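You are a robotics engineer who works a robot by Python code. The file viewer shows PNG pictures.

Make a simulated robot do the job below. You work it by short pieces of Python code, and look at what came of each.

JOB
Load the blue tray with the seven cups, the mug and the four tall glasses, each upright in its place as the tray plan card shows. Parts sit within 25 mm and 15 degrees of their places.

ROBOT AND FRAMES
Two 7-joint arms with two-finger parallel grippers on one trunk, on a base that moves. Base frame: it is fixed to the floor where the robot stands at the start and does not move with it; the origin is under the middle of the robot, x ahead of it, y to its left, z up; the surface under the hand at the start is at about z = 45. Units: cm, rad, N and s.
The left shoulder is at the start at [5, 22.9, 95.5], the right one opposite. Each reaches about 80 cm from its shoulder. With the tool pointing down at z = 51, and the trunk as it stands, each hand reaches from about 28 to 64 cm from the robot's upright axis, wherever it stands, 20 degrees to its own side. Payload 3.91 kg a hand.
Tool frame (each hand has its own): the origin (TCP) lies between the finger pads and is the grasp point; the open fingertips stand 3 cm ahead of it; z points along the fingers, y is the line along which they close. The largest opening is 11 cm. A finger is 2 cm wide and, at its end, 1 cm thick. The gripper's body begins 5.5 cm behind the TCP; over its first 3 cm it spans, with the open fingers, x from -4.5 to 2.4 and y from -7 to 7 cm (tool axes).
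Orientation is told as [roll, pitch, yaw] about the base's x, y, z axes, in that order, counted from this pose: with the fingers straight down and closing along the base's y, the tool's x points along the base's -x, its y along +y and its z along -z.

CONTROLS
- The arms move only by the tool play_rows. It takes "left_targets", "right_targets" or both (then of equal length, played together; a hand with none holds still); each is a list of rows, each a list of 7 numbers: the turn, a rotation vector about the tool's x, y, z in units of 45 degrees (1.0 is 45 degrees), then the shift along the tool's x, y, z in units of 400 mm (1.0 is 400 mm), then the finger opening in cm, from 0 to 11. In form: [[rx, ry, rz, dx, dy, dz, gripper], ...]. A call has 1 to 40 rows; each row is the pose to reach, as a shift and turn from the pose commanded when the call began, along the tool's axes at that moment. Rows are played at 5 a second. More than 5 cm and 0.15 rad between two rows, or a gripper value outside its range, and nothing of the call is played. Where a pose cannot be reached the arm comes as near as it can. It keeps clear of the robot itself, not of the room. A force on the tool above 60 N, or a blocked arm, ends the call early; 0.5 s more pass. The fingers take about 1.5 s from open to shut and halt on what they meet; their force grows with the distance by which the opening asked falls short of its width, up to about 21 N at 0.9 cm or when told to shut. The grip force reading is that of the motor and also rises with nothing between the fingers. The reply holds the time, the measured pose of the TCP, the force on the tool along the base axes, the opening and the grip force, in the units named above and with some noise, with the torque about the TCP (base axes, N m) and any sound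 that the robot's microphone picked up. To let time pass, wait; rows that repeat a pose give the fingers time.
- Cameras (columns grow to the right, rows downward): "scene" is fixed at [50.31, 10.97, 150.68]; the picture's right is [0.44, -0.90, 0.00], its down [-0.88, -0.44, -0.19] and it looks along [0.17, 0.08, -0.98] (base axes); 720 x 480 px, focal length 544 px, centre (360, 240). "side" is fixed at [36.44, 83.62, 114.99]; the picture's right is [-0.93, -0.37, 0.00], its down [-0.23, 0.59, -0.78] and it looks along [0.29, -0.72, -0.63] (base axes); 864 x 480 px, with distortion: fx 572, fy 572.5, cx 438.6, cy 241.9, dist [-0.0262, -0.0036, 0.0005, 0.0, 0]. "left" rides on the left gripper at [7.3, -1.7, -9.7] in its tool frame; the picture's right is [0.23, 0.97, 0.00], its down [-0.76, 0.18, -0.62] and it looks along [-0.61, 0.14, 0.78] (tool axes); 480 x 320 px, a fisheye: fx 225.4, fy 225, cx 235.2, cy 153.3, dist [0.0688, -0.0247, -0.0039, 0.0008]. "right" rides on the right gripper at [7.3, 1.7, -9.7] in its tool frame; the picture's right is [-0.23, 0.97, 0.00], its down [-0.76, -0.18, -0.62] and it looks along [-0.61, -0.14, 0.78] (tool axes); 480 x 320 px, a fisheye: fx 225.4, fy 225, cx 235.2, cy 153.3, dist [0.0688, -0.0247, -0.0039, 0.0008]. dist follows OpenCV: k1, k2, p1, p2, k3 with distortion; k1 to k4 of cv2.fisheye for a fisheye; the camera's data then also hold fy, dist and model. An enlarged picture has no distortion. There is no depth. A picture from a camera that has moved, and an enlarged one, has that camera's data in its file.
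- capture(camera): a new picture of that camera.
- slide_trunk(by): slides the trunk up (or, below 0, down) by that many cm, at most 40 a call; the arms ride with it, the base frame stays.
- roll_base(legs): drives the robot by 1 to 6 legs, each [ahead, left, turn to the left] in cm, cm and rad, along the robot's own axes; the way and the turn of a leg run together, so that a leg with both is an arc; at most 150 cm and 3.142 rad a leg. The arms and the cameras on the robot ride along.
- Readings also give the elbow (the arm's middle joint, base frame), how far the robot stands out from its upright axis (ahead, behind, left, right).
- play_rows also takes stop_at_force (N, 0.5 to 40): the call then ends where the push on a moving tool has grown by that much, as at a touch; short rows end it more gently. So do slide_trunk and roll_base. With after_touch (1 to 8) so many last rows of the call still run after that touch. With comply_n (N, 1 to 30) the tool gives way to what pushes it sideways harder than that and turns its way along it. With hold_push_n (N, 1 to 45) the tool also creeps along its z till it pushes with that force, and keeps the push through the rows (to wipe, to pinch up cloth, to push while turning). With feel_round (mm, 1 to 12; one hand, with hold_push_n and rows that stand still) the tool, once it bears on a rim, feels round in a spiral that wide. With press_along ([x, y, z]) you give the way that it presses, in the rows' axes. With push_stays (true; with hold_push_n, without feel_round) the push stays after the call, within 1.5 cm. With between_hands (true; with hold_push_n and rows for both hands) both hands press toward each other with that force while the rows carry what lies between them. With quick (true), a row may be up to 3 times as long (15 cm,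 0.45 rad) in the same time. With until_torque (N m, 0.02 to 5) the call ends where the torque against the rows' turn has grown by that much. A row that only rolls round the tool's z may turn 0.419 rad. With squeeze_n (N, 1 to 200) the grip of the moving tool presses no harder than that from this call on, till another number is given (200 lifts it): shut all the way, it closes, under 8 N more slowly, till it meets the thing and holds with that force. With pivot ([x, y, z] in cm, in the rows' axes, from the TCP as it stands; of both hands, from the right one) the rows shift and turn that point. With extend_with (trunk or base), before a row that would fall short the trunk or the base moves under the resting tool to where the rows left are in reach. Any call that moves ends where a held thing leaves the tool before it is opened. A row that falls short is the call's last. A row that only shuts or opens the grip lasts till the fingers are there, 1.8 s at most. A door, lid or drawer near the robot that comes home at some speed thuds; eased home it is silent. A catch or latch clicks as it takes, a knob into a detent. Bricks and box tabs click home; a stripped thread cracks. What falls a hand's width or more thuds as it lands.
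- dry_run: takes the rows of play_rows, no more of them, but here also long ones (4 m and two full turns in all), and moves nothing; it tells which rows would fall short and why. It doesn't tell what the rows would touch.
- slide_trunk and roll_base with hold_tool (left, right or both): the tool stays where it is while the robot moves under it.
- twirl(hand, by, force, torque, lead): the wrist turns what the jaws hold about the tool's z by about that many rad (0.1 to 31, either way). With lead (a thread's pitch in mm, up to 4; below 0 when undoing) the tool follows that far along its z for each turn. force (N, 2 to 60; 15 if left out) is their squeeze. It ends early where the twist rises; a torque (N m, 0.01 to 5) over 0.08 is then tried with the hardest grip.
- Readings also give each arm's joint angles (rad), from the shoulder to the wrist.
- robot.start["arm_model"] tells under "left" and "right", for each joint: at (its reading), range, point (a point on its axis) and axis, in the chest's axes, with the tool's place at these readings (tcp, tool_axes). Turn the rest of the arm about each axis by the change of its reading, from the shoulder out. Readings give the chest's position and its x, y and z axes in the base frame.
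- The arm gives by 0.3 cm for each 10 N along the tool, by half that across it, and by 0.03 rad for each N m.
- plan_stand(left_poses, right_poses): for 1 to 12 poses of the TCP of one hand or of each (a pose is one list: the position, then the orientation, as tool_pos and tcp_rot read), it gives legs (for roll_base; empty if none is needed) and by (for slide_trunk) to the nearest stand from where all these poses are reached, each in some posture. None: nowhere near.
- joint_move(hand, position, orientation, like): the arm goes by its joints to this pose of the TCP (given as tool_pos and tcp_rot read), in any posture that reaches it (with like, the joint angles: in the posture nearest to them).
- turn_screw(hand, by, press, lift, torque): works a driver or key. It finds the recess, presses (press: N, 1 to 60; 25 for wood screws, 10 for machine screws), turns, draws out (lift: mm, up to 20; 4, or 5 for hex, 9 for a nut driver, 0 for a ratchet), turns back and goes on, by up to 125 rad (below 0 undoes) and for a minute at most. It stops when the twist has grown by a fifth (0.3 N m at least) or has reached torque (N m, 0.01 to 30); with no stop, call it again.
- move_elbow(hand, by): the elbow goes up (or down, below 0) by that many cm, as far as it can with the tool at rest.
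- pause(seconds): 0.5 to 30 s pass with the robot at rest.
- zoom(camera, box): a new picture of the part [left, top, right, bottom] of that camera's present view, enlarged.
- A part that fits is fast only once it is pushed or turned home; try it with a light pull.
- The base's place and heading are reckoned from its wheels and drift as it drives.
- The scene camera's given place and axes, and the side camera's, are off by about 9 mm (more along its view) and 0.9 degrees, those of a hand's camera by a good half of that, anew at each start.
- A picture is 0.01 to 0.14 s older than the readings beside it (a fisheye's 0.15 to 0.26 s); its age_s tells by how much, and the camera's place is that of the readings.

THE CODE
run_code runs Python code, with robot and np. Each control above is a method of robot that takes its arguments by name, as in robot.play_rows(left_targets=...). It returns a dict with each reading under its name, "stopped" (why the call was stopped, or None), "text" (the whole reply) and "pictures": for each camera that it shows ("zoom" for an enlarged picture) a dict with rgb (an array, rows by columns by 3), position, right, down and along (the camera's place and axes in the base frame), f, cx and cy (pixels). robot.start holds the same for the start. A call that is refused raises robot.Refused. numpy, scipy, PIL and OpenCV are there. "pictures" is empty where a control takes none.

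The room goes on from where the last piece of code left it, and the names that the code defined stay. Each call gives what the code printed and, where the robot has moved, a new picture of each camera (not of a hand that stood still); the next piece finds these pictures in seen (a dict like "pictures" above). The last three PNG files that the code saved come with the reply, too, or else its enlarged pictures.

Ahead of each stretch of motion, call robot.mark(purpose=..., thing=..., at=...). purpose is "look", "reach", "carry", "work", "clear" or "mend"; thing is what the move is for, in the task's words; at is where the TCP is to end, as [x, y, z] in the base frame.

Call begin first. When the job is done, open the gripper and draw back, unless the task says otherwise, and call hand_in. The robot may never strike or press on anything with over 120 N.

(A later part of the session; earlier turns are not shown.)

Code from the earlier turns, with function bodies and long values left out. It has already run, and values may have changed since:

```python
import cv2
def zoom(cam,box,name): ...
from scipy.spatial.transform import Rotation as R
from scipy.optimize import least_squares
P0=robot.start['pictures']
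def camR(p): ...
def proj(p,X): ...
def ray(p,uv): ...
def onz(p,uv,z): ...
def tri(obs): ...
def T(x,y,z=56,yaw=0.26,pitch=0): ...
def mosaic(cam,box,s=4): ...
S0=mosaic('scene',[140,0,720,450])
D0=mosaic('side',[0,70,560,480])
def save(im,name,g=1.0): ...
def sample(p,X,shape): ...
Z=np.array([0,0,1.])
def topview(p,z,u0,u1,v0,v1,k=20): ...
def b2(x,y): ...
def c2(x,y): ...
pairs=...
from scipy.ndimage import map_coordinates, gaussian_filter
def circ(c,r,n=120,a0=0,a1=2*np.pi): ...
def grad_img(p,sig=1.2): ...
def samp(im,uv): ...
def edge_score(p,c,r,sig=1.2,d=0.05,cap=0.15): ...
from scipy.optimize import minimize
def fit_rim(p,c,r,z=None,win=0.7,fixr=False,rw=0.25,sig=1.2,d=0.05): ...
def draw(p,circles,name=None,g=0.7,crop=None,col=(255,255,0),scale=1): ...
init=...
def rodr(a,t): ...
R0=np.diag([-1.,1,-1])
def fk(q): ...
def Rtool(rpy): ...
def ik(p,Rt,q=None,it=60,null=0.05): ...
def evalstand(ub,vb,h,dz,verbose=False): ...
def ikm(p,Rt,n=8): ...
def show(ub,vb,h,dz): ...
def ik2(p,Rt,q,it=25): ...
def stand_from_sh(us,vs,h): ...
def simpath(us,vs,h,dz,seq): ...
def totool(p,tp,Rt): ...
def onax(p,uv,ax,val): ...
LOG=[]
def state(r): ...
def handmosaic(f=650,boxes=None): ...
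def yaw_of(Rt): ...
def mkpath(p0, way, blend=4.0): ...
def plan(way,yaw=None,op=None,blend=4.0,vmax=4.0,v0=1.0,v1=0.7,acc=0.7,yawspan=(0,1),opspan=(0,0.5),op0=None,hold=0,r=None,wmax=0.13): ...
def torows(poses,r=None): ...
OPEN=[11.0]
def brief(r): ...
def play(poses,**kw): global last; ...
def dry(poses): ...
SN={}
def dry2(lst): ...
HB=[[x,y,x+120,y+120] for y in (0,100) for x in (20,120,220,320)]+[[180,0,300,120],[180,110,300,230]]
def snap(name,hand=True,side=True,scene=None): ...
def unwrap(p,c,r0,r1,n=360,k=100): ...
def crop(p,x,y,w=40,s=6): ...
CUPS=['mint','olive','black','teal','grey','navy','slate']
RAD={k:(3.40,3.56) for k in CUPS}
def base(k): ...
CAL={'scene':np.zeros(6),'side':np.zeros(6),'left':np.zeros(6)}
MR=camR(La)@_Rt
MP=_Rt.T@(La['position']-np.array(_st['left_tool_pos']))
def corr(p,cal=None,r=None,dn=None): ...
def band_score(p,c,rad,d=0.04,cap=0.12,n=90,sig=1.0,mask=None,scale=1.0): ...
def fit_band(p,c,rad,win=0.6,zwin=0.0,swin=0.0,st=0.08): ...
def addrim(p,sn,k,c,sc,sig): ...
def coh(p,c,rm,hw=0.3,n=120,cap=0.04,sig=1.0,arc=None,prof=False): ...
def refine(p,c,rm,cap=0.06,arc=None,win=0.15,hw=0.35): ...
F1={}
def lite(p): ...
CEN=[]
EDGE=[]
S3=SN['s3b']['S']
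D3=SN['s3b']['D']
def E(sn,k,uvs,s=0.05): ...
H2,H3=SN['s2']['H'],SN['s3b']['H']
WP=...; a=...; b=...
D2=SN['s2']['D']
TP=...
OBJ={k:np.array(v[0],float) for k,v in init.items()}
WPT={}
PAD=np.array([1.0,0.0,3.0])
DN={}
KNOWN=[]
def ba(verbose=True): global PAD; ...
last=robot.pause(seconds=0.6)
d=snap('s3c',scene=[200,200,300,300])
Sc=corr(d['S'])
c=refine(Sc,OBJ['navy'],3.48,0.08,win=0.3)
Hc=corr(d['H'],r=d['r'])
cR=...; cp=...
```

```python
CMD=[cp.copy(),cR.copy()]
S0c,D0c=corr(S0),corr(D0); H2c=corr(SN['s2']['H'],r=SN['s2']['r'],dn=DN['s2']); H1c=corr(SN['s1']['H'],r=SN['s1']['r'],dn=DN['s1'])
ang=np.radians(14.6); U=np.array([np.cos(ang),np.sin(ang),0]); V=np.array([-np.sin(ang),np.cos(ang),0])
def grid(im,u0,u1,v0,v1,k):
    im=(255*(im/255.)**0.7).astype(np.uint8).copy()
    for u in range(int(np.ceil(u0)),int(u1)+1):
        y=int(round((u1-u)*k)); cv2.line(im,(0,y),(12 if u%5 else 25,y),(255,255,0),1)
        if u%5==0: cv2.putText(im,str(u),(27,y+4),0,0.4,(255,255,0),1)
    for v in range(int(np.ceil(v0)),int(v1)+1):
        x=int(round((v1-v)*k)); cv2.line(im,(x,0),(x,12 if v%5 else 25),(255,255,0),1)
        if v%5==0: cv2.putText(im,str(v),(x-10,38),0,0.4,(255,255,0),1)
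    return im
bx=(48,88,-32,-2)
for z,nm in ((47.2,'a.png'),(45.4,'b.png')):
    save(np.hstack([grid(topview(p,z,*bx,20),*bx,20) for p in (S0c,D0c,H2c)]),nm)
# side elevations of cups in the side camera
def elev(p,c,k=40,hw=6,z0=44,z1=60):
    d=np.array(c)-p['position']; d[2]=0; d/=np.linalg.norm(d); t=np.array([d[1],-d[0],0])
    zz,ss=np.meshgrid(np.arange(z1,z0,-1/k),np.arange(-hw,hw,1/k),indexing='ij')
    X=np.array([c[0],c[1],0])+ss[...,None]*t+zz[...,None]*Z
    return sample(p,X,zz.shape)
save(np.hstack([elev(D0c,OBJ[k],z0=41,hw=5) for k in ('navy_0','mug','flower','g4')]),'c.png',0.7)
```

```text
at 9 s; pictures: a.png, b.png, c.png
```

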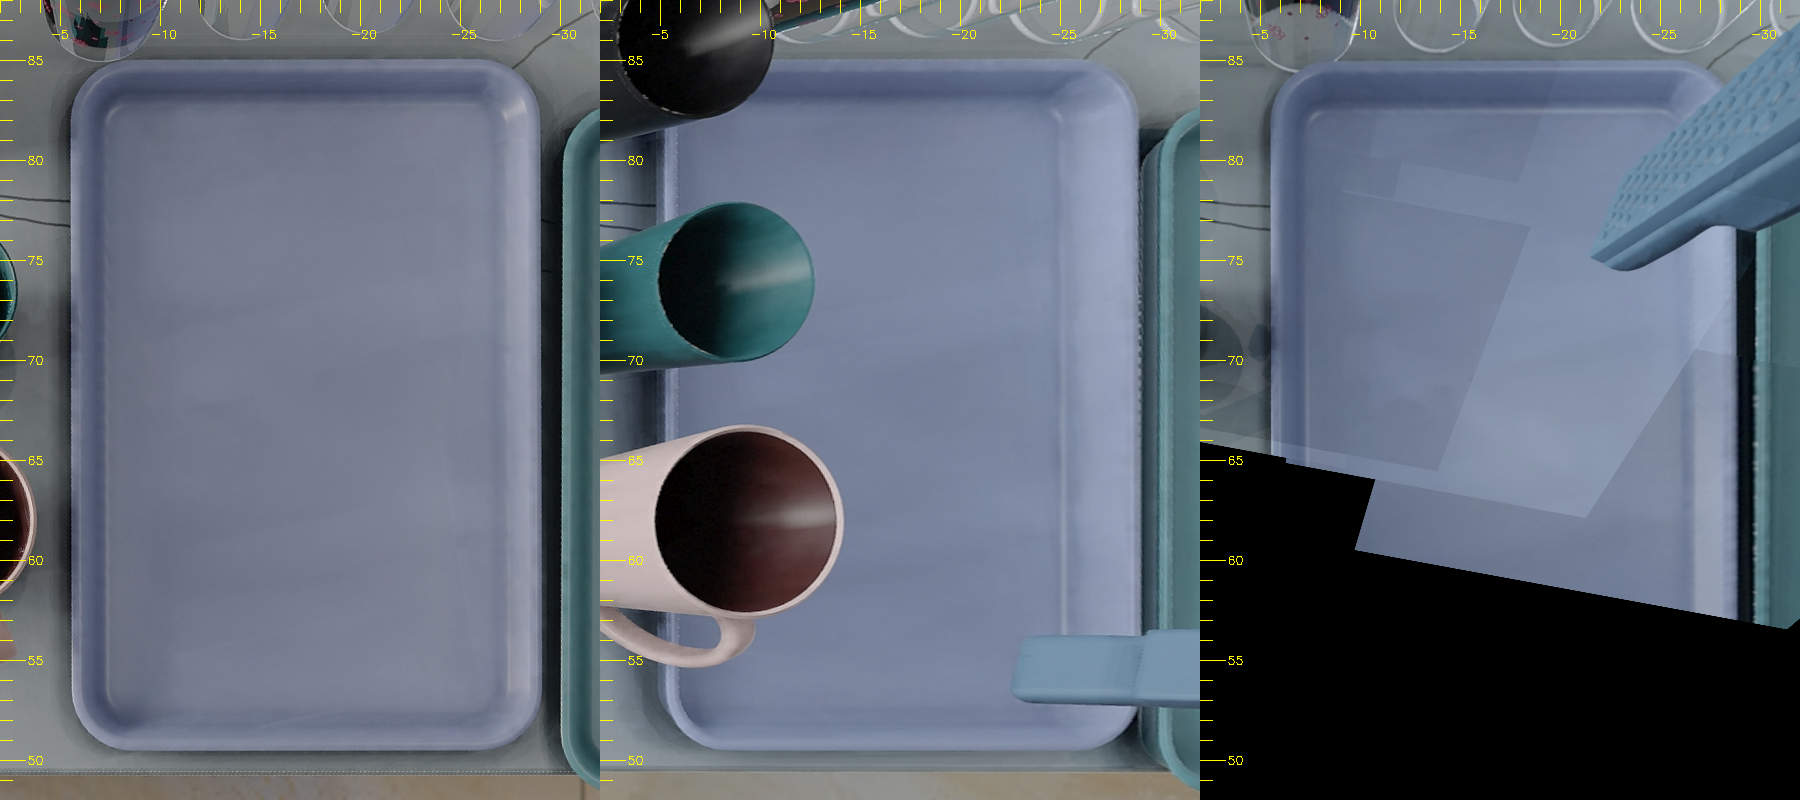

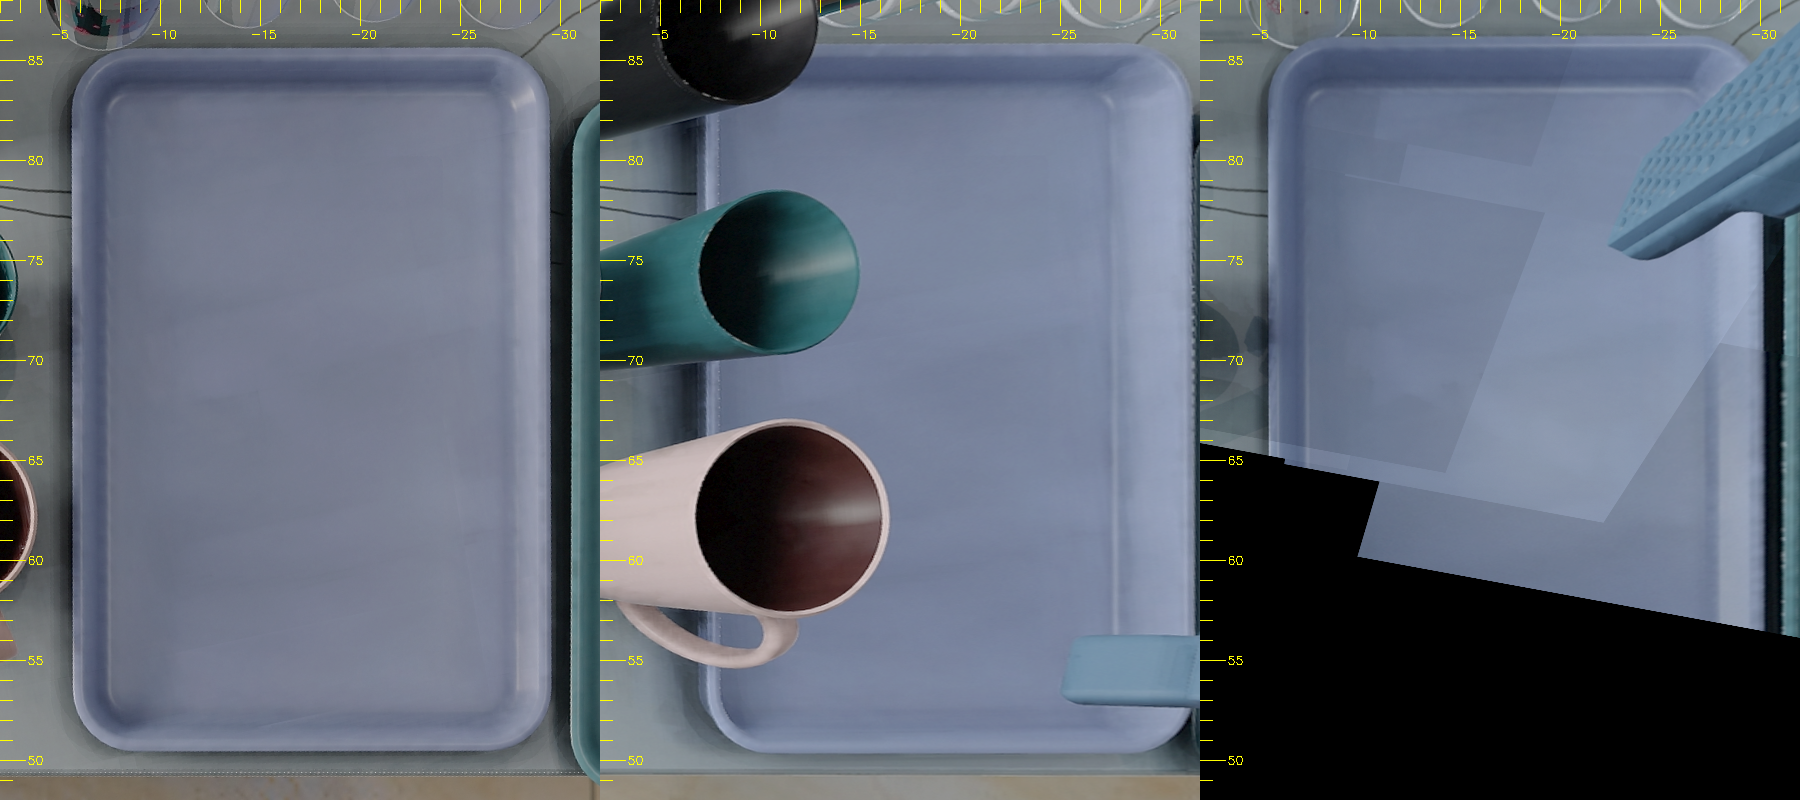

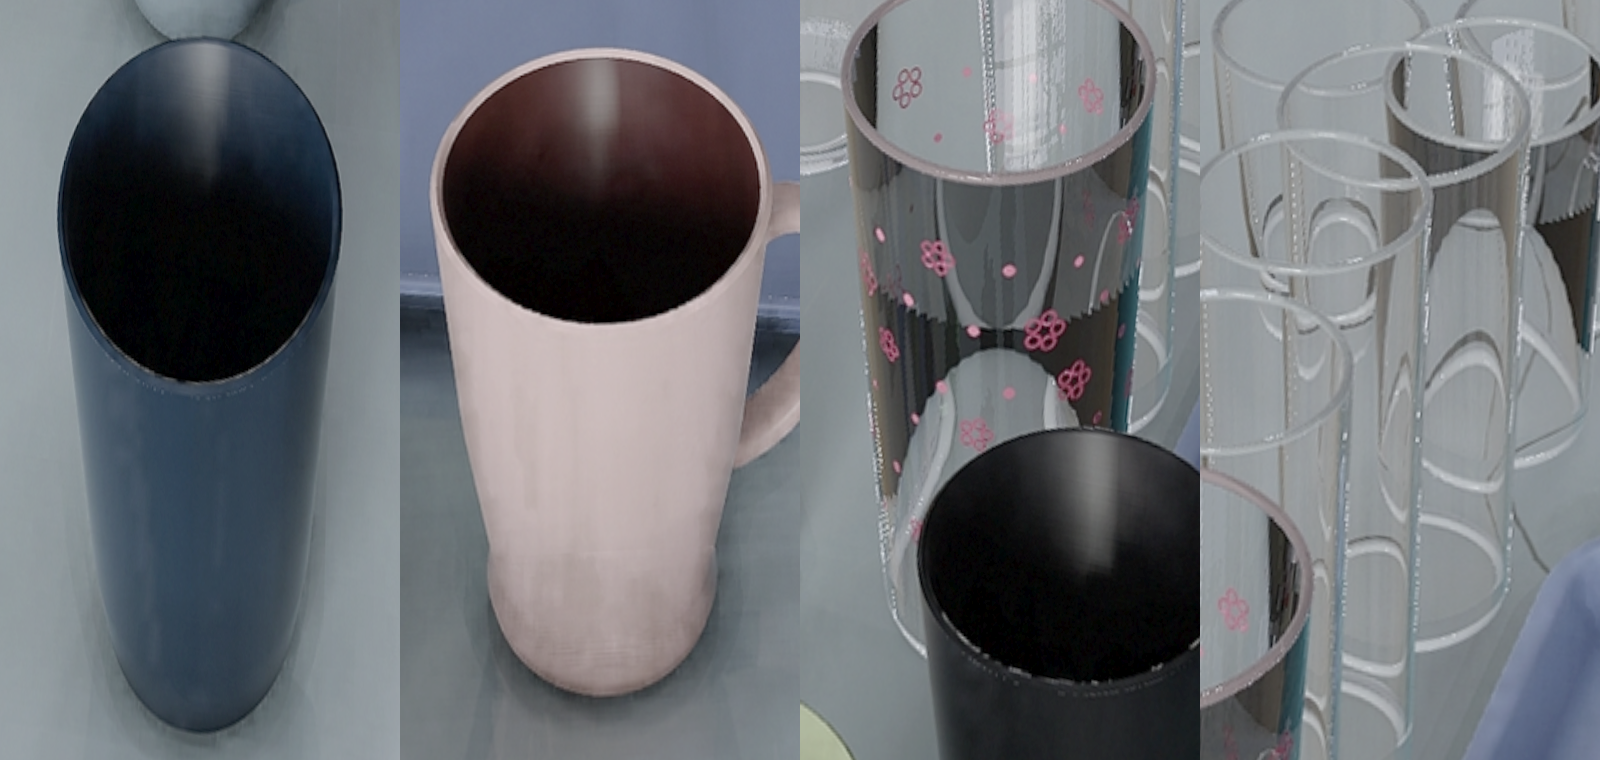

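```python
TU,TV=67.78,-17.28
px={'teal':(320.5,218),'navy':(465.5,230.5),'flower':(613.5,219.5),'mint':(319.5,378.5),'slate':(466.5,385.5),'meas':(617.5,382),'grey':(318.5,539.5),'olive':(466,540),'g4':(615,537),'black':(318,702),'mug':(479,706.5),'g3':(624,679.5)}
PLAN={k:np.array([((x-473)+(y-465)*0.004)/20.05,(465-y+(x-473)*0.004)/20.05]) for k,(x,y) in px.items()}
print(PLAN)
RR={k:3.57 for k in CUPS}; RR.update(mug=4.27,flower=3.76,meas=2.88,g3=2.88,g4=3.22)
RT=dict(RR); RT.update(flower=4.0,meas=2.92,g3=2.95,g4=3.25)
RB={k:2.42 for k in CUPS}; RB.update(mug=2.8,flower=2.85,meas=2.65,g3=2.6,g4=2.92)
GL=['flower','meas','g4','g3']
def fclear(c,r,th,n,rn):
    e=np.array([np.cos(th),np.sin(th)]); t=np.array([-e[1],e[0]]); d=n-c
    x,y=abs(d@e),abs(d@t)
    dx=max(r+0.3-x,0,x-(r+1.4)); dy=max(y-1.0,0)
    return np.hypot(dx,dy)-rn
def clears(P,TH,order):
    g={}
    for i,k in enumerate(order):
        for j in order[:i]:
            d=np.linalg.norm(P[k]-P[j])
            if d<13:
                RRR=RT if (k in GL and j in GL) else RR
                g[k+'-'+j]=d-RRR[k]-RRR[j]
                if k not in GL or j in GL or k=='g4': g['F'+k+'-'+j]=fclear(P[k],RT[k],TH[k],P[j],RRR[j])
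    return g
def optlay(order,th0,dev=1.15,fixed={},wF=0.05):
    ks=order; n=len(ks)
    def un(x): return {k:(fixed[k] if k in fixed else x[2*i:2*i+2]) for i,k in enumerate(ks)},{k:x[2*n+i] for i,k in enumerate(ks)}
    def f(x):
        P,TH=un(x); g=clears(P,TH,order)
        v=np.array([b-(wF if a[0]=='F' else 0) for a,b in g.items()])
        return 0.1*np.log(np.exp(-v/0.1).sum())+0.004*sum(((P[k]-PLAN[k])**2).sum() for k in ks)
    def con(x):
        P,TH=un(x)
        return np.array([[dev**2-((P[k]-PLAN[k])**2).sum(),9.92-abs(P[k][0])-RB[k],15.3-abs(P[k][1])-RB[k]] if k not in fixed else [1,1,1] for k in ks]).ravel()
    x0=np.r_[np.concatenate([PLAN[k] for k in ks]),[th0.get(k,0.0) for k in ks]]
    o=minimize(f,x0,constraints=dict(type='ineq',fun=con),method='SLSQP',options=dict(maxiter=150))
    P,TH=un(o.x); return P,TH,clears(P,TH,order),o.fun
import itertools
best=[]
for left in (['teal','mint','grey','black'],['black','grey','mint','teal']):
    order=['navy','slate','olive','mug','flower','meas','g4','g3']+left
    for s in itertools.product((1,-1),repeat=3):
        th0={left[0]:1.57,'g4':0.6}; th0.update({k:0.78*x for k,x in zip(left[1:],s)})
        P,TH,g,fv=optlay(order,th0); best.append((fv,left,P,TH,g)); print(left[0],s,round(fv,3),round(min(g.values()),2))
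best.sort(key=lambda t:t[0]); fv,left,P,TH,g=best[0]
for k in P: print(k,P[k],P[k]-PLAN[k],round(np.degrees(TH[k])))
print({k:round(v,2) for k,v in g.items() if v<1})
```

```text
{'teal': array([-7.655, 12.289]), 'navy': array([-0.421, 11.694]), 'flower': array([ 6.959, 12.272]), 'mint': array([-7.673,  4.284]), 'slate': array([-0.34 ,  3.964]), 'meas': array([7.19 , 4.168]), 'grey': array([-7.691, -3.747]), 'olive': array([-0.334, -3.742]), 'g4': array([ 7.097, -3.563]), 'black': array([ -7.683, -11.851]), 'mug': array([  0.347, -12.044]), 'g3': array([  7.574, -10.668])}
teal (1, 1, 1) -0.095 0.31
teal (1, 1, -1) -0.083 0.28
teal (1, -1, 1) -0.089 0.3
teal (1, -1, -1) -0.076 0.26
teal (-1, 1, 1) -0.095 0.31
teal (-1, 1, -1) -0.083 0.28
teal (-1, -1, 1) -0.088 0.31
teal (-1, -1, -1) -0.075 0.26
black (1, 1, 1) -0.095 0.31
black (1, 1, -1) -0.081 0.29
black (1, -1, 1) -0.093 0.31
black (1, -1, -1) -0.08 0.29
black (-1, 1, 1) -0.086 0.3
black (-1, 1, -1) -0.076 0.28
black (-1, -1, 1) -0.085 0.3
black (-1, -1, -1) -0.075 0.27
navy [-0.373 10.716] [ 0.048 -0.978] 0
slate [0.389 3.225] [ 0.729 -0.739] 0
olive [-0.083 -4.297] [ 0.251 -0.555] 0
mug [  0.466 -12.5  ] [ 0.118 -0.456] 0
flower [ 7.07 12.45] [0.111 0.178] 0
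meas [7.27 4.92] [0.08  0.751] 0
g4 [ 7.    -2.803] [-0.097  0.759] 58
g3 [ 7.32  -9.547] [-0.254  1.122] 0
black [ -7.5   -10.716] [0.183 1.135] 90
grey [-7.5   -2.899] [0.191 0.847] 41
mint [-7.5    4.845] [0.173 0.561] 39
teal [-7.5  12.88] [0.155 0.591] 43
{'slate-navy': np.float64(0.39), 'olive-slate': np.float64(0.4), 'mug-olive': np.float64(0.38), 'flower-navy': np.float64(0.31), 'meas-slate': np.float64(0.64), 'meas-flower': np.float64(0.61), 'g4-olive': np.float64(0.45), 'Fg4-olive': np.float64(0.64), 'Fg4-meas': np.float64(0.61), 'g3-mug': np.float64(0.31), 'g3-g4': np.float64(0.55), 'black-mug': np.float64(0.32), 'grey-olive': np.float64(0.41), 'grey-black': np.float64(0.68), 'Fmint-navy': np.float64(0.69), 'mint-slate': np.float64(0.91), 'mint-grey': np.float64(0.6), 'teal-navy': np.float64(0.31), 'teal-mint': np.float64(0.9)}
at 9 s; pictures: none, as the robot has not moved
```

```python
ORDER=['navy','slate','olive','mug','flower','meas','g4','g3','black','grey','mint','teal']
TH0={'black':1.57,'g4':1.0,'grey':0.75,'mint':0.75,'teal':0.75}
LP,LTH,g,fv=optlay(ORDER,TH0,dev=1.35)
for k in LP: print(k,LP[k],LP[k]-PLAN[k],round(np.degrees(LTH[k])))
print({k:round(float(v),2) for k,v in g.items() if v<1})
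def W(ab,z): return (TU+ab[1])*U+(TV-ab[0])*V+z*Z
def AB(X): return np.array([TV-X@V,X@U-TU])
def plan(way,yaw=None,op=None,blend=4.0,vmax=4.2,v0=1.0,v1=0.6,acc=0.7,yawspan=(0,1),opspan=(0,0.5),hold=0,wmax=0.13,alat=0.8,start=None):
    if start is None: p0,y0,op0=CMD[0],yaw_of(CMD[1]),OPEN[0]
    else: p0,y0,op0=start
    if yaw is None: yaw=y0
    if op is None: op=op0
    pp,ss=mkpath(p0,way,blend); L=ss[-1]; ds=ss[1]
    def ramp(span):
        t=np.clip((ss/L-span[0])/(span[1]-span[0]),0,1); return 0.5*t+0.5*(3*t*t-2*t**3)
    yy=y0+(yaw-y0)*ramp(yawspan); oo=op0+(op-op0)*ramp(opspan)
    kap=np.linalg.norm(np.gradient(np.gradient(gaussian_filter(pp,(0.3/ds,0),mode='nearest'),ds,axis=0),ds,axis=0),axis=1)
    m=int(1.2/ds)+2; kap[:m]=0; kap[-m:]=0
    v=np.minimum(vmax,np.sqrt(alat/np.maximum(kap,1e-6))); v=np.maximum(v,0.9)
    v=np.minimum(v,wmax/np.maximum(np.abs(np.gradient(yy,ds)),1e-6)); v[0]=min(v[0],v0); v[-1]=min(v[-1],v1)
    for i in range(1,len(v)): v[i]=min(v[i],np.sqrt(v[i-1]**2+2*acc*ds))
    for i in range(len(v)-2,-1,-1): v[i]=min(v[i],np.sqrt(v[i+1]**2+2*acc*ds))
    t=np.r_[0,np.cumsum(ds/(0.5*(v[1:]+v[:-1])))]; n=max(1,int(np.ceil(t[-1]))); tt=np.linspace(0,t[-1],n+1)[1:]
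    poses=[(np.array([np.interp(x,t,pp[:,i]) for i in range(3)]),float(np.interp(x,t,yy)),float(np.interp(x,t,oo))) for x in tt]
    return poses+[poses[-1]]*hold
def torows(poses):
    p0,Rt0=CMD; rows=[]
    for p,y,o in poses:
        rv=R.from_matrix(Rt0.T@Rtool([0,0,y])).as_rotvec()/(np.pi/4)
        rows.append([float(x) for x in np.r_[rv,Rt0.T@(p-p0)/40,o]])
    return rows
def play(poses,**kw):
    global last
    r=robot.play_rows(left_targets=torows(poses),**kw); last=r; OPEN[0]=poses[-1][2]; LOG.append({k:v for k,v in r.items() if k!='pictures'}); brief(r)
    if r['stopped']: CMD[:]=state(r)
    else: CMD[:]=[poses[-1][0].copy(),Rtool([0,0,poses[-1][1]])]
    print('  meas-cmd',state(r)[0]-poses[-1][0],'rows',len(poses))
    return r
g=OBJ['navy'].copy(); g[2]+=0.8
robot.mark(purpose='reach',thing='navy cup',at=[float(x) for x in g])
play(plan([g+[0,0,4.6],g],yaw=ang,op=9.4,blend=1.8,hold=2))
d=snap('s4'); Hc=corr(d['H'],r=d['r']); draw(Hc,[(OBJ[k],3.56) for k in ('navy','slate','grey','mint','teal')],'a.png',0.6); save(d['D']['rgb'],'b.png',0.8)
```

```text
navy [-0.371 10.738] [ 0.05  -0.956] 0
slate [0.159 3.23 ] [ 0.499 -0.734] 0
olive [-0.086 -4.297] [ 0.248 -0.555] 0
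mug [  0.489 -12.5  ] [ 0.142 -0.456] 0
flower [ 7.07 12.45] [0.111 0.178] 0
meas [7.016 4.959] [-0.175  0.79 ] 0
g4 [ 7.    -2.641] [-0.097  0.922] 58
g3 [ 7.32  -9.342] [-0.254  1.326] 0
black [ -7.5  -10.53] [0.183 1.322] 90
grey [-7.5   -2.778] [0.191 0.969] 40
mint [-7.5    4.942] [0.173 0.658] 39
teal [-7.5  12.88] [0.155 0.591] 43
{'slate-navy': 0.39, 'olive-slate': 0.39, 'mug-olive': 0.38, 'flower-navy': 0.31, 'meas-slate': 0.62, 'meas-flower': 0.57, 'g4-olive': 0.49, 'Fg4-olive': 0.61, 'Fg4-meas': 0.58, 'g3-mug': 0.38, 'g3-g4': 0.51, 'black-mug': 0.39, 'grey-olive': 0.43, 'grey-black': 0.61, 'Fmint-navy': 0.65, 'mint-slate': 0.71, 'mint-grey': 0.58, 'teal-navy': 0.3, 'teal-mint': 0.8}
t 10.9 stop None pos [56.23, 34.54, 55.9] rot [0.001, -0.001, 0.254] F [0.7, 1.2, 0.4] open 9.5 grip 0.0 
 q [0.581, 1.995, -2.03, 1.866, 1.946, -0.168, 0.372] chest [18.78, -7.96, 95.52]
  ["left joints allow a turn about the tool's z of: [3.491, -3.316]"]
  meas-cmd [ 0.131  0.227 -0.019] rows 10
at 11 s; pictures: scene, left, side, a.png, b.png
```

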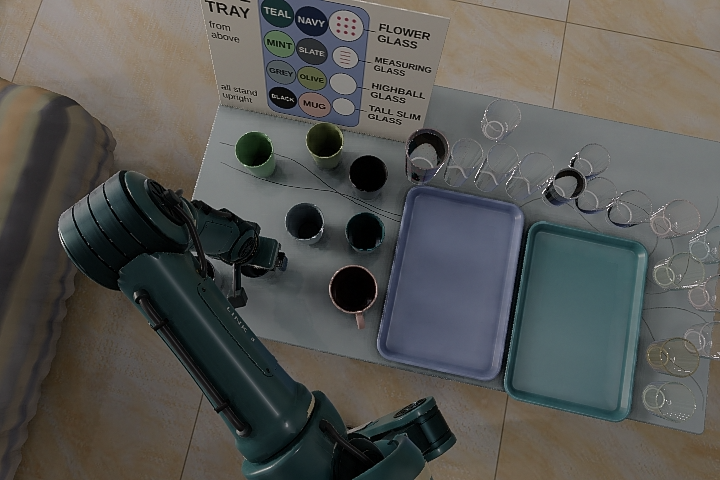

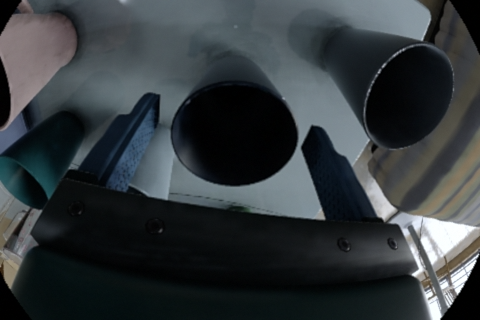

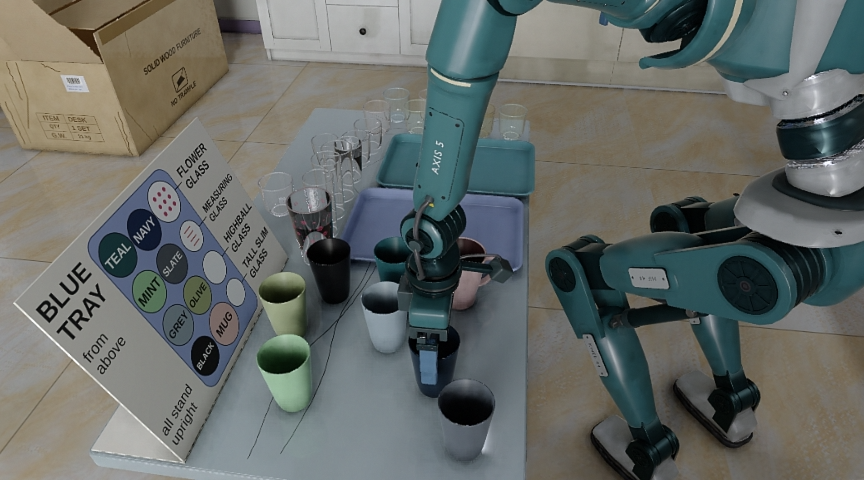

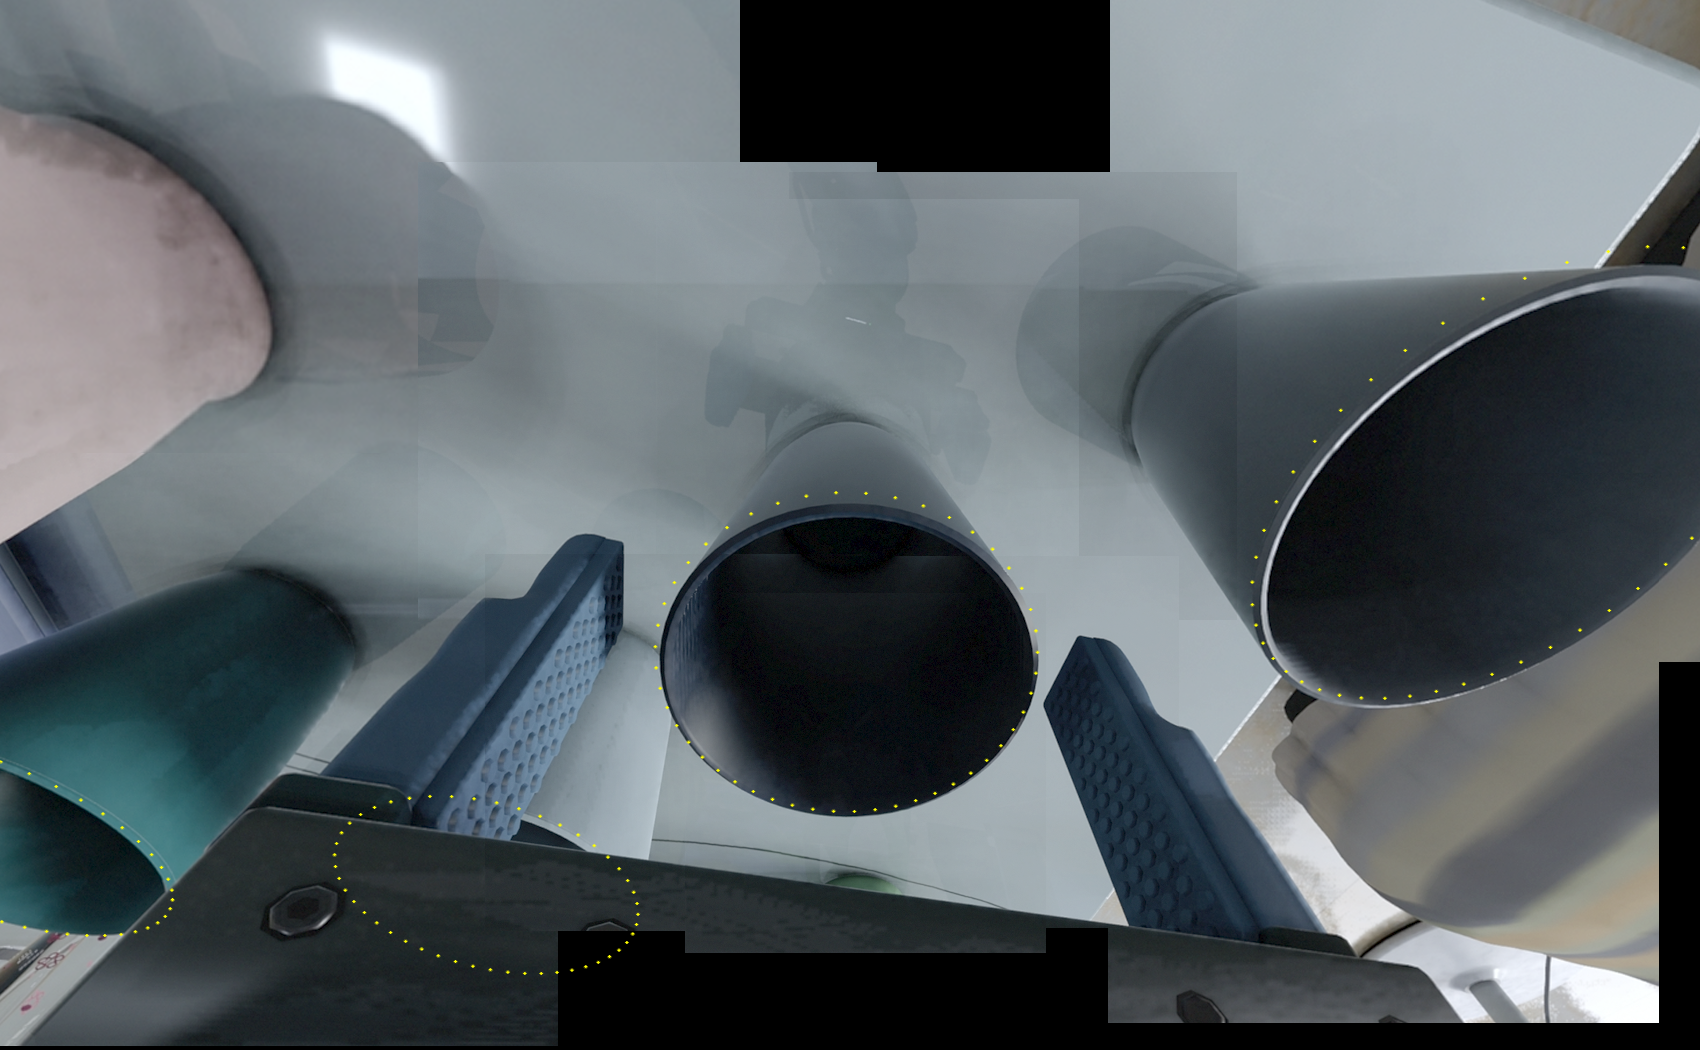

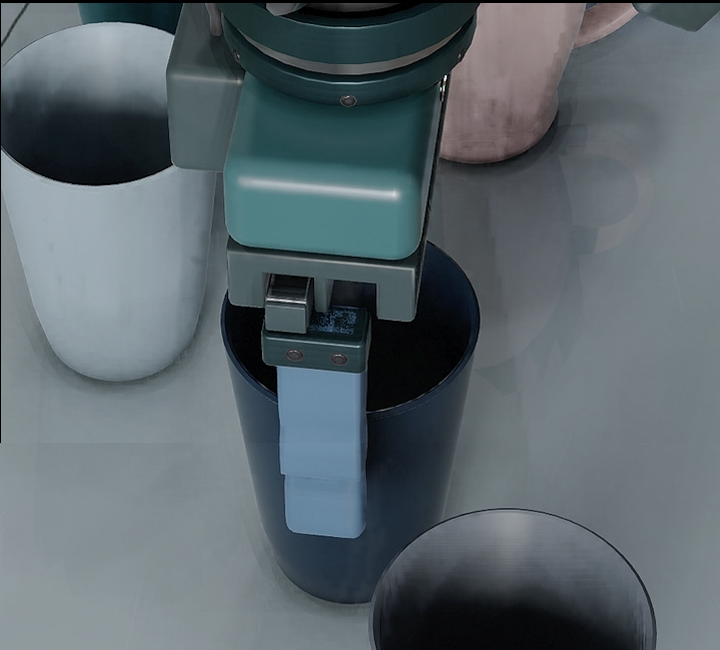

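```python
def toolcam(H):
    q=dict(H); c=CAL['left']; Rc=R.from_rotvec(c[3:]).as_matrix()@MR
    # tool frame with z flipped up: x'=-x, y'=y, z'=-z  (same as a world frame with yaw 0)
    q['position']=R0@(MP+c[:3]); q['right'],q['down'],q['along']=Rc@R0.T
    return q
def fit3(p,c,rad,win=0.3,zwin=0.4,cap=0.12):
    c=np.array(c,float); grad_img(p,1.0); grad_img(p,2.0)
    o=np.array(p['position']); dz=(c-o)/(c-o)[2]; cand=[]
    for t in np.arange(-zwin,zwin+1e-6,0.1):
        for dx in np.arange(-win,win+1e-6,0.06):
            for dy in np.arange(-win,win+1e-6,0.06):
                cand.append((band_score(p,c+[dx,dy,0]+t*dz,rad,d=0.05,n=48,sig=2.0,cap=cap),dx,dy,t))
    cand.sort(reverse=True); out=[]
    for s,dx,dy,t in cand[:8]:
        x0=np.array([dx,dy,t]); f=lambda x:-band_score(p,c+[x[0],x[1],0]+x[2]*dz,rad,d=0.03,n=120,cap=cap)
        r_=minimize(f,x0,method='Nelder-Mead',options=dict(initial_simplex=np.vstack([x0,x0+0.04*np.eye(3)]),xatol=2e-3,fatol=1e-5))
        out.append((-r_.fun,c+[r_.x[0],r_.x[1],0]+r_.x[2]*dz))
    out.sort(key=lambda t:-t[0]); return out[0][1],out[0][0]
def inhand(H,k,guess=(0,0,-0.8),name='a.png',**kw):
    Ht=toolcam(H); c,s=fit3(Ht,guess,RAD[k],**kw); rm=np.mean(RAD[k])
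    im=draw(Ht,[(c,RAD[k][0]),(c,RAD[k][1])],None,0.5,crop=[450,250,1250,950])
    un=unwrap(Ht,c,rm-0.4,rm+0.4,n=800); un=(255*(un/255.)**0.5).astype(np.uint8)
    save(np.vstack([im,un]),name); print('rim in hand (fwd,left,up)',c,round(s,2)); return c
c=inhand(SN['s4']['H'],'navy')
tp,Rt=state(last); print(tp+Rt@R0@c, OBJ['navy'])
D4=corr(SN['s4']['D']); im=D4['rgb'].copy()
for nm,(p_,R_),col in (('meas',state(last),(255,255,0)),('cmd',CMD,(255,0,0))):
    for q in proj(D4,[p_+R_@np.array([sx,y,3]) for sx in (-1,1) for y in (4.87,5.85)]): cv2.circle(im,(int(q[0]),int(q[1])),1,col,-1)
save(cv2.resize(im[440:580,250:400],None,fx=5,fy=5,interpolation=cv2.INTER_CUBIC),'b.png',0.8)
```

```text
rim in hand (fwd,left,up) [-0.076 -0.115 -0.682] 0.75
[56.186 34.411 55.218] [56.099 34.313 55.119]
at 11 s; pictures: a.png, b.png
```

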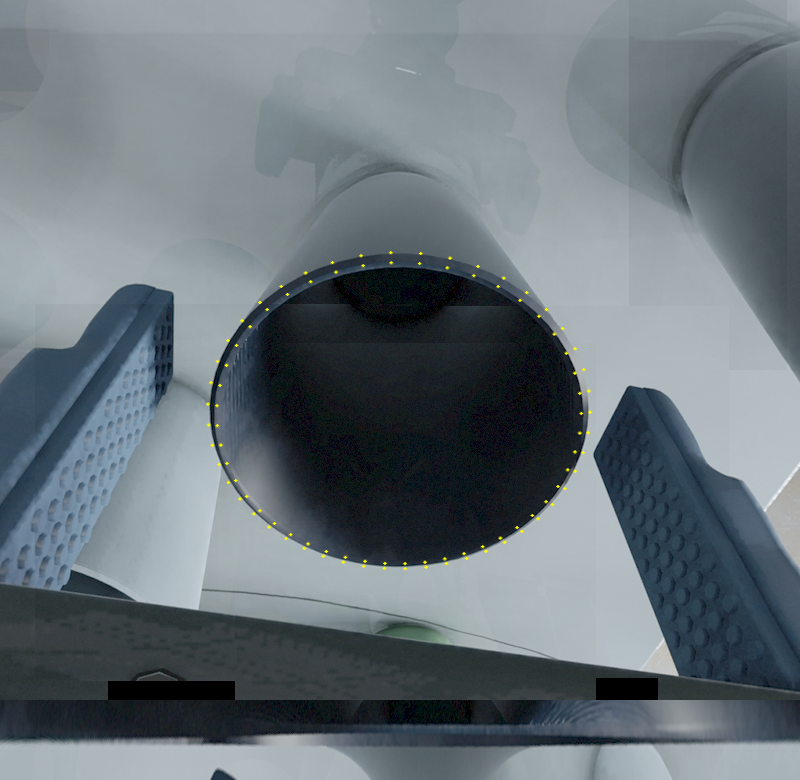

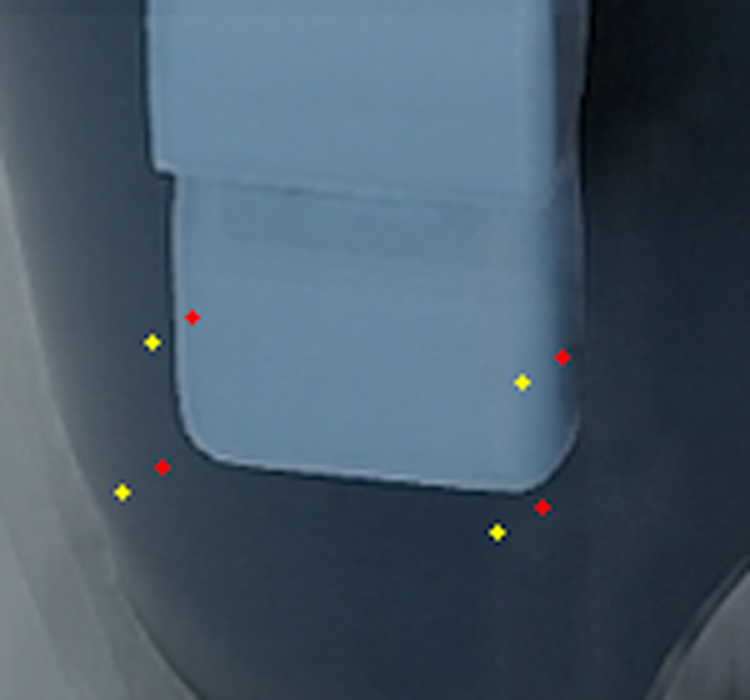

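```python
E('s4','navy',[(850,504),(660,662),(850,816),(1038,662)],0.03); E('s4','slate',[(1259,610),(1385,707),(1650,265)]); E('s4','teal',[(172,897),(95,936)]); E('s4','grey',[(550,823)],0.08); E('s4','mint',[(858,872)],0.08)
TP+=[(lite(SN['s4']['H']),'s4',(1,-1),(623,542.5)),(lite(SN['s4']['H']),'s4',(1,1),(1080,635)),(lite(SN['s4']['H']),'s4',(-1,1),(1043,705))]
MEAS={k:dict(v['r']) for k,v in SN.items()}
CMDS={'s1':(MEAS['s1']['left_tool_pos'],[0,0,-0.684]),'s2':([72.523,9.996,66.492],[0,0.001,-0.151]),'s3b':([59.01,41.976,61.169],[0.005,0.003,0.251]),'s3c':([59.01,41.976,61.169],[0.005,0.003,0.251]),'s4':(list(CMD[0]),[0,0,ang])}
import copy
keep=copy.deepcopy((CAL,OBJ,WPT,DN))
print('measured'); ba()
print({k:OBJ[k] for k in ('navy','teal','flower','g4')})
for k,(p_,r_) in CMDS.items(): SN[k]['r']=dict(MEAS[k],left_tool_pos=p_,left_tcp_rot=r_)
print('commanded'); ba()
print({k:OBJ[k] for k in ('navy','teal','flower','g4')})
def fkworld(r):
    p_,R_,_,_=fk(np.array(r['left_joint angles'])); C=np.array(r['chest axes']).T
    return np.array(r['chest position'])+C@p_
for k in CMDS: print(k,MEAS[k]['left_tool_pos'],np.array(CMDS[k][0]),fkworld(MEAS[k]))
```

```text
measured
cost 309.86092721866123 235 123
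{'scene': array([ 0.637, -0.021,  0.228,  0.002, -0.002,  0.005]), 'side': array([-0.344, -0.374, -0.508, -0.009,  0.   ,  0.005]), 'left': array([-0.186,  0.085,  0.433, -0.   , -0.005, -0.007])} [0.99  0.135 2.996]
cen scene mint [-0.006  0.057]
edge s2 grey [ 0.006 -0.094 -0.025]
edge s2 flower [-0.023 -0.165  0.001]
edge s4 slate [-0.087  0.045 -0.038]
edge s4 mint [11.171]
pad [-0.01   0.135 -0.004]
dn s1 [-0.011  0.021  0.008  0.001 -0.     0.001]
dn s2 [ 0.016 -0.073 -0.116 -0.     0.    -0.001]
dn s3b [ 0.008  0.062  0.037 -0.     0.     0.   ]
dn s3c [ 0.033  0.044  0.054  0.    -0.    -0.   ]
dn s4 [-0.049 -0.064 -0.015 -0.    -0.001  0.001]
{'navy': array([56.141, 34.357, 55.131]), 'teal': array([69.324, 18.785, 55.14 ]), 'flower': array([87.294, 15.394, 58.223]), 'g4': array([93.134, -3.845, 57.062])}
commanded
cost 312.9235765315185 235 123
{'scene': array([ 0.616, -0.1  ,  0.361,  0.003, -0.002,  0.002]), 'side': array([-0.289, -0.334, -0.419, -0.009, -0.002,  0.004]), 'left': array([-0.191,  0.16 ,  0.394, -0.003, -0.001, -0.009])} [0.992 0.143 2.996]
cen scene mint [-0.007  0.06 ]
edge s2 grey [-0.009 -0.094 -0.009]
edge s4 slate [-0.078  0.022 -0.019]
edge s4 teal [-0.086  0.005]
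edge s4 mint [11.212]
pad [-0.008  0.143 -0.004]
dn s1 [-0.024  0.027  0.004  0.001  0.     0.001]
dn s2 [ 0.147 -0.091 -0.099 -0.    -0.001 -0.002]
dn s3b [-0.045 -0.     0.038 -0.001  0.    -0.   ]
dn s3c [-0.017 -0.022  0.056 -0.     0.    -0.   ]
dn s4 [-0.003  0.082 -0.019  0.001  0.     0.001]
{'navy': array([56.062, 34.309, 55.137]), 'teal': array([69.211, 18.688, 55.158]), 'flower': array([87.214, 15.241, 58.173]), 'g4': array([92.988, -4.03 , 57.049])}
s1 [70.08, -25.03, 75.32] [ 70.08 -25.03  75.32] [ 70.102 -24.936  75.185]
s2 [72.76, 10.13, 66.51] [72.523  9.996 66.492] [72.612 10.24  66.344]
s3b [59.0, 41.94, 61.18] [59.01  41.976 61.169] [58.947 42.137 61.275]
s3c [59.01, 41.93, 61.18] [59.01  41.976 61.169] [58.909 42.026 61.208]
s4 [56.23, 34.54, 55.9] [56.099 34.313 55.919] [56.007 34.522 55.873]
at 11 s; pictures: none, as the robot has not moved
```

```python
EDGE[:]=[e for e in EDGE if not (e[1]=='s4' and e[2]=='mint')]
for k,(p_,r_) in CMDS.items(): SN[k]['r']=dict(MEAS[k],left_tool_pos=(np.array(p_)+MEAS[k]['left_tool_pos'])/2,left_tcp_rot=(np.array(r_)+MEAS[k]['left_tcp_rot'])/2)
ba(); print(OBJ)
def avgstate():
    r={k:v for k,v in last.items() if k!='pictures'}
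    r['meas']=(r['left_tool_pos'],r['left_tcp_rot']); r['cmd']=CMD[0].copy()
    r['left_tool_pos']=(np.array(r['left_tool_pos'])+CMD[0])/2
    r['left_tcp_rot']=(np.array(r['left_tcp_rot'])+R.from_matrix(CMD[1]@R0).as_euler('xyz'))/2
    return r
def snap(name,hand=True,side=True,scene=None,boxes=None):
    d=dict(name=name,r=avgstate())
    if hand: d['H']=handmosaic(boxes=boxes or HB)
    tp,_=state(last)
    if side is True:
        c=proj(P0['side'],tp)[0]; l=int(np.clip(c[0]-72,0,864-144)); t=int(np.clip(c[1]-45,0,480-160))
        d['D']=mosaic('side',[l,t,l+144,t+160],s=5)
    elif side: d['D']=mosaic('side',side)
    if scene: d['S']=mosaic('scene',scene)
    SN[name]=d; return d
def grip(op,n=1,**kw): return play([(CMD[0].copy(),yaw_of(CMD[1]),op)]*n,**kw)
grip(6.2)
d=snap('s5',side=False); c=inhand(d['H'],'navy')
```

```text
cost 31.358699194664094 234 123
{'scene': array([ 0.475, -0.148,  0.339,  0.001, -0.002,  0.003]), 'side': array([-0.332, -0.32 , -0.355, -0.008, -0.001,  0.004]), 'left': array([-0.171,  0.129,  0.421, -0.   , -0.002, -0.008])} [0.992 0.14  2.996]
edge s2 grey [ 0.002 -0.09  -0.019]
edge s2 flower [-0.008 -0.157  0.008]
edge s3b mint [0.08]
pad [-0.008  0.14  -0.004]
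dn s1 [-0.016  0.02   0.005  0.     0.     0.001]
dn s2 [ 0.07  -0.097 -0.097 -0.    -0.    -0.002]
dn s3b [-0.02   0.034  0.046 -0.     0.     0.   ]
dn s3c [ 0.005  0.013  0.067  0.    -0.    -0.   ]
dn s4 [-0.028  0.006 -0.035  0.    -0.     0.001]
{'mint': array([73.941, 44.132, 55.121]), 'olive': array([81.457, 33.225, 55.133]), 'black': array([79.24 , 23.088, 55.143]), 'teal': array([69.272, 18.722, 55.145]), 'grey': array([66.024, 29.412, 55.139]), 'navy': array([56.096, 34.332, 55.126]), 'slate': array([48.595, 42.107, 55.135]), 'mug': array([59.001, 15.969, 55.437]), 'flower': array([87.274, 15.292, 58.205]), 'meas': array([89.652,  8.488, 58.332]), 'g3': array([91.542,  2.401, 58.501]), 'g4': array([93.078, -3.983, 57.062]), 'navy_0': array([59.212, 41.567, 55.133])}
t 11.7 stop None pos [56.23, 34.55, 55.91] rot [0.001, 0.001, 0.254] F [-1.3, -1.1, 0.1] open 7.02 grip 17.6 
 q [0.579, 1.995, -2.03, 1.866, 1.946, -0.168, 0.374] chest [18.78, -7.96, 95.52]
  ["left joints allow a turn about the tool's z of: [3.491, -3.316]"]
  meas-cmd [ 0.131  0.237 -0.009] rows 1
rim in hand (fwd,left,up) [-0.104 -0.05  -0.71 ] 0.72
at 12 s; pictures: scene, left, side, a.png
```

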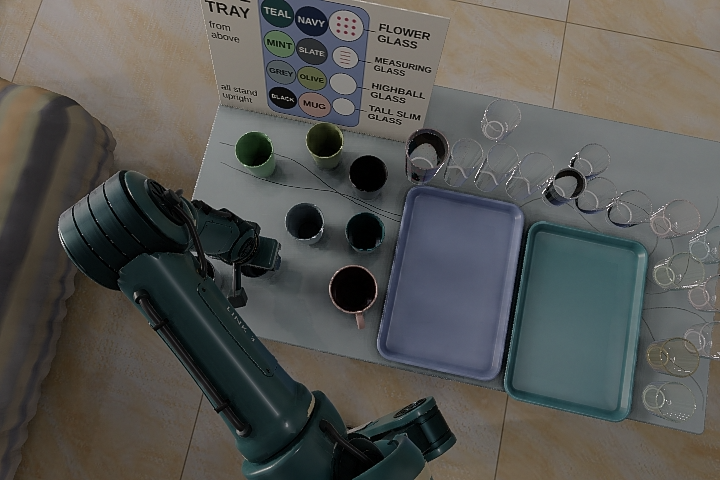

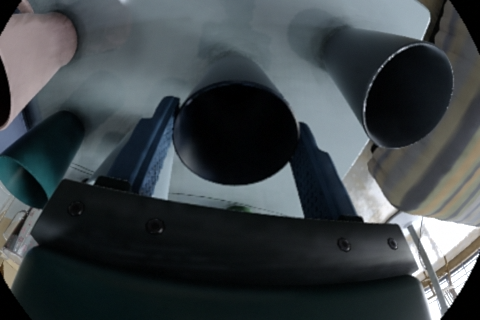

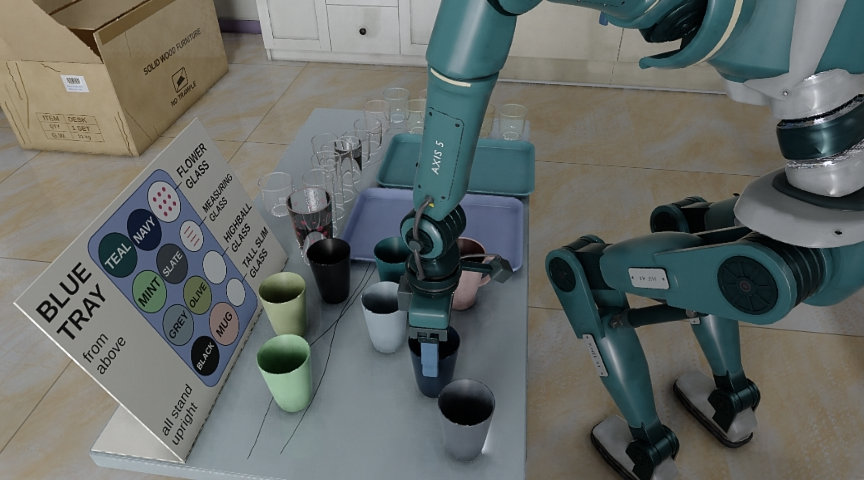

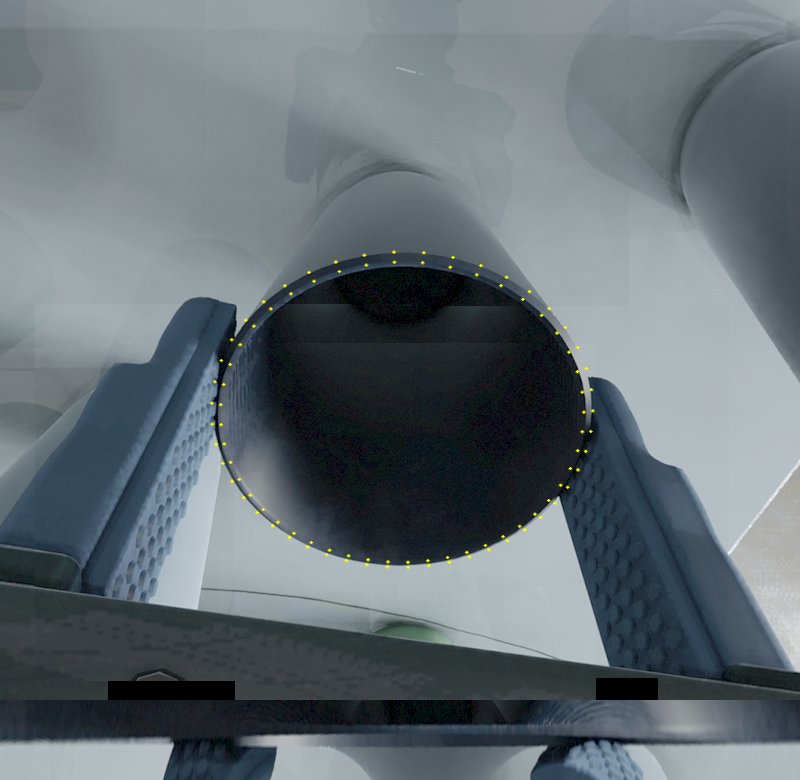

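```python
HT={k:10.08 for k in CUPS}; HT.update(mug=10.38,flower=13.15,meas=13.28,g3=13.45,g4=12.0)
ZT=45.05
NOW={k:OBJ[k].copy() for k in HT}   # present rim centres
NOW['g5']=np.array([94.6,-11.1,54.1]); HT['g5']=9.05; RT['g5']=3.3; RB['g5']=2.9
def rad_at(k,z,top): return RB[k]+0.25+(RT[k]-RB[k]-0.25)*np.clip(1-(top-z)/HT[k],0,1)
def check(poses,held=None,dz=0.8,skip=(),start=None):
    P=np.array([np.r_[CMD[0],yaw_of(CMD[1]),OPEN[0]] if start is None else np.r_[start[0],start[1],start[2]]]+[np.r_[p,y,o] for p,y,o in poses]+[np.r_[poses[-1][0],poses[-1][1],poses[-1][2]]]*3)
    t=np.arange(0,len(P)-1,0.1); Q=np.stack([np.interp(t,np.arange(len(P)),P[:,i]) for i in range(5)],1)
    Ql=Q.copy()
    for i in range(1,len(Q)): Ql[i]=Ql[i-1]+(Q[i]-Ql[i-1])*0.1/1.0
    out={}
    for q in np.vstack([Q[::2],Ql[::2]]):
        for k,c in NOW.items():
            if k==held or k in skip: continue
            d=np.linalg.norm(q[:2]-c[:2])
            if d>14: continue
            if held:
                top=q[2]-dz; bot=top-HT[held]
                if bot>c[2]: cl=np.hypot(bot-c[2],max(0,d-RB[held]-RT[k]))
                else:
                    z=min(top,c[2]); cl=d-rad_at(held,z,top)-rad_at(k,z,c[2])
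                out[k]=min(out.get(k,9),cl)
            e=np.array([-np.sin(q[3]),np.cos(q[3])]); tt=np.array([e[1],-e[0]]); dd=c[:2]-q[:2]
            x,y=abs(dd@e),abs(dd@tt); tip=q[2]-3
            th=1.12 if tip>c[2]-2.6 else 1.7
            cl=np.hypot(max(q[4]/2-x,0,x-q[4]/2-th),max(y-1,0))-RT[k]
            cl=cl if tip<c[2] else np.hypot(max(cl,0),tip-c[2])
            out['F'+k]=min(out.get('F'+k,9),cl)
        if held:
            a,b=AB(q[:3]); bot=q[2]-dz-HT[held]
            ins=min(11.7-abs(a),17.3-abs(b))
            cl=ins-1.75-RB[held] if ins>0 else -ins-RB[held]-0.2
            cl=cl if bot<47.15 else np.hypot(max(cl,0),bot-47.15)
            out['tray']=min(out.get('tray',9),cl)
    print('rows',len(poses),'clear',{k:round(float(v),2) for k,v in out.items() if v<2.0})
pl=W(LP['navy'],55.92+0.3)+0.1*U
ps=plan([CMD[0]+[0,0,13],(74,11.5,68.9),pl+[0,0,5.5],pl+[0,0,1.0]],blend=[6,6,3],hold=2); check(ps,'navy'); dry(ps)
robot.mark(purpose='carry',thing='navy cup',at=[float(x) for x in pl])
play(ps)
d=snap('s6'); c=inhand(d['H'],'navy'); save(d['D']['rgb'],'b.png',0.8)
```

```text
rows 23 clear {}
23 every row is in reach
t 16.5 stop None pos [80.45, 3.52, 57.17] rot [0.001, 0.001, 0.254] F [0.5, -0.3, 0.3] open 7.02 grip 17.8 
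 q [0.253, 1.072, -0.394, 1.499, 1.096, -1.443, 1.059] chest [18.91, -7.86, 95.47]
  ["left joints allow a turn about the tool's z of: [4.014, -3.316]"]
  meas-cmd [ 0.109  0.066 -0.05 ] rows 23
rim in hand (fwd,left,up) [-0.107 -0.046 -0.709] 0.72
at 17 s; pictures: scene, left, side, a.png, b.png
```

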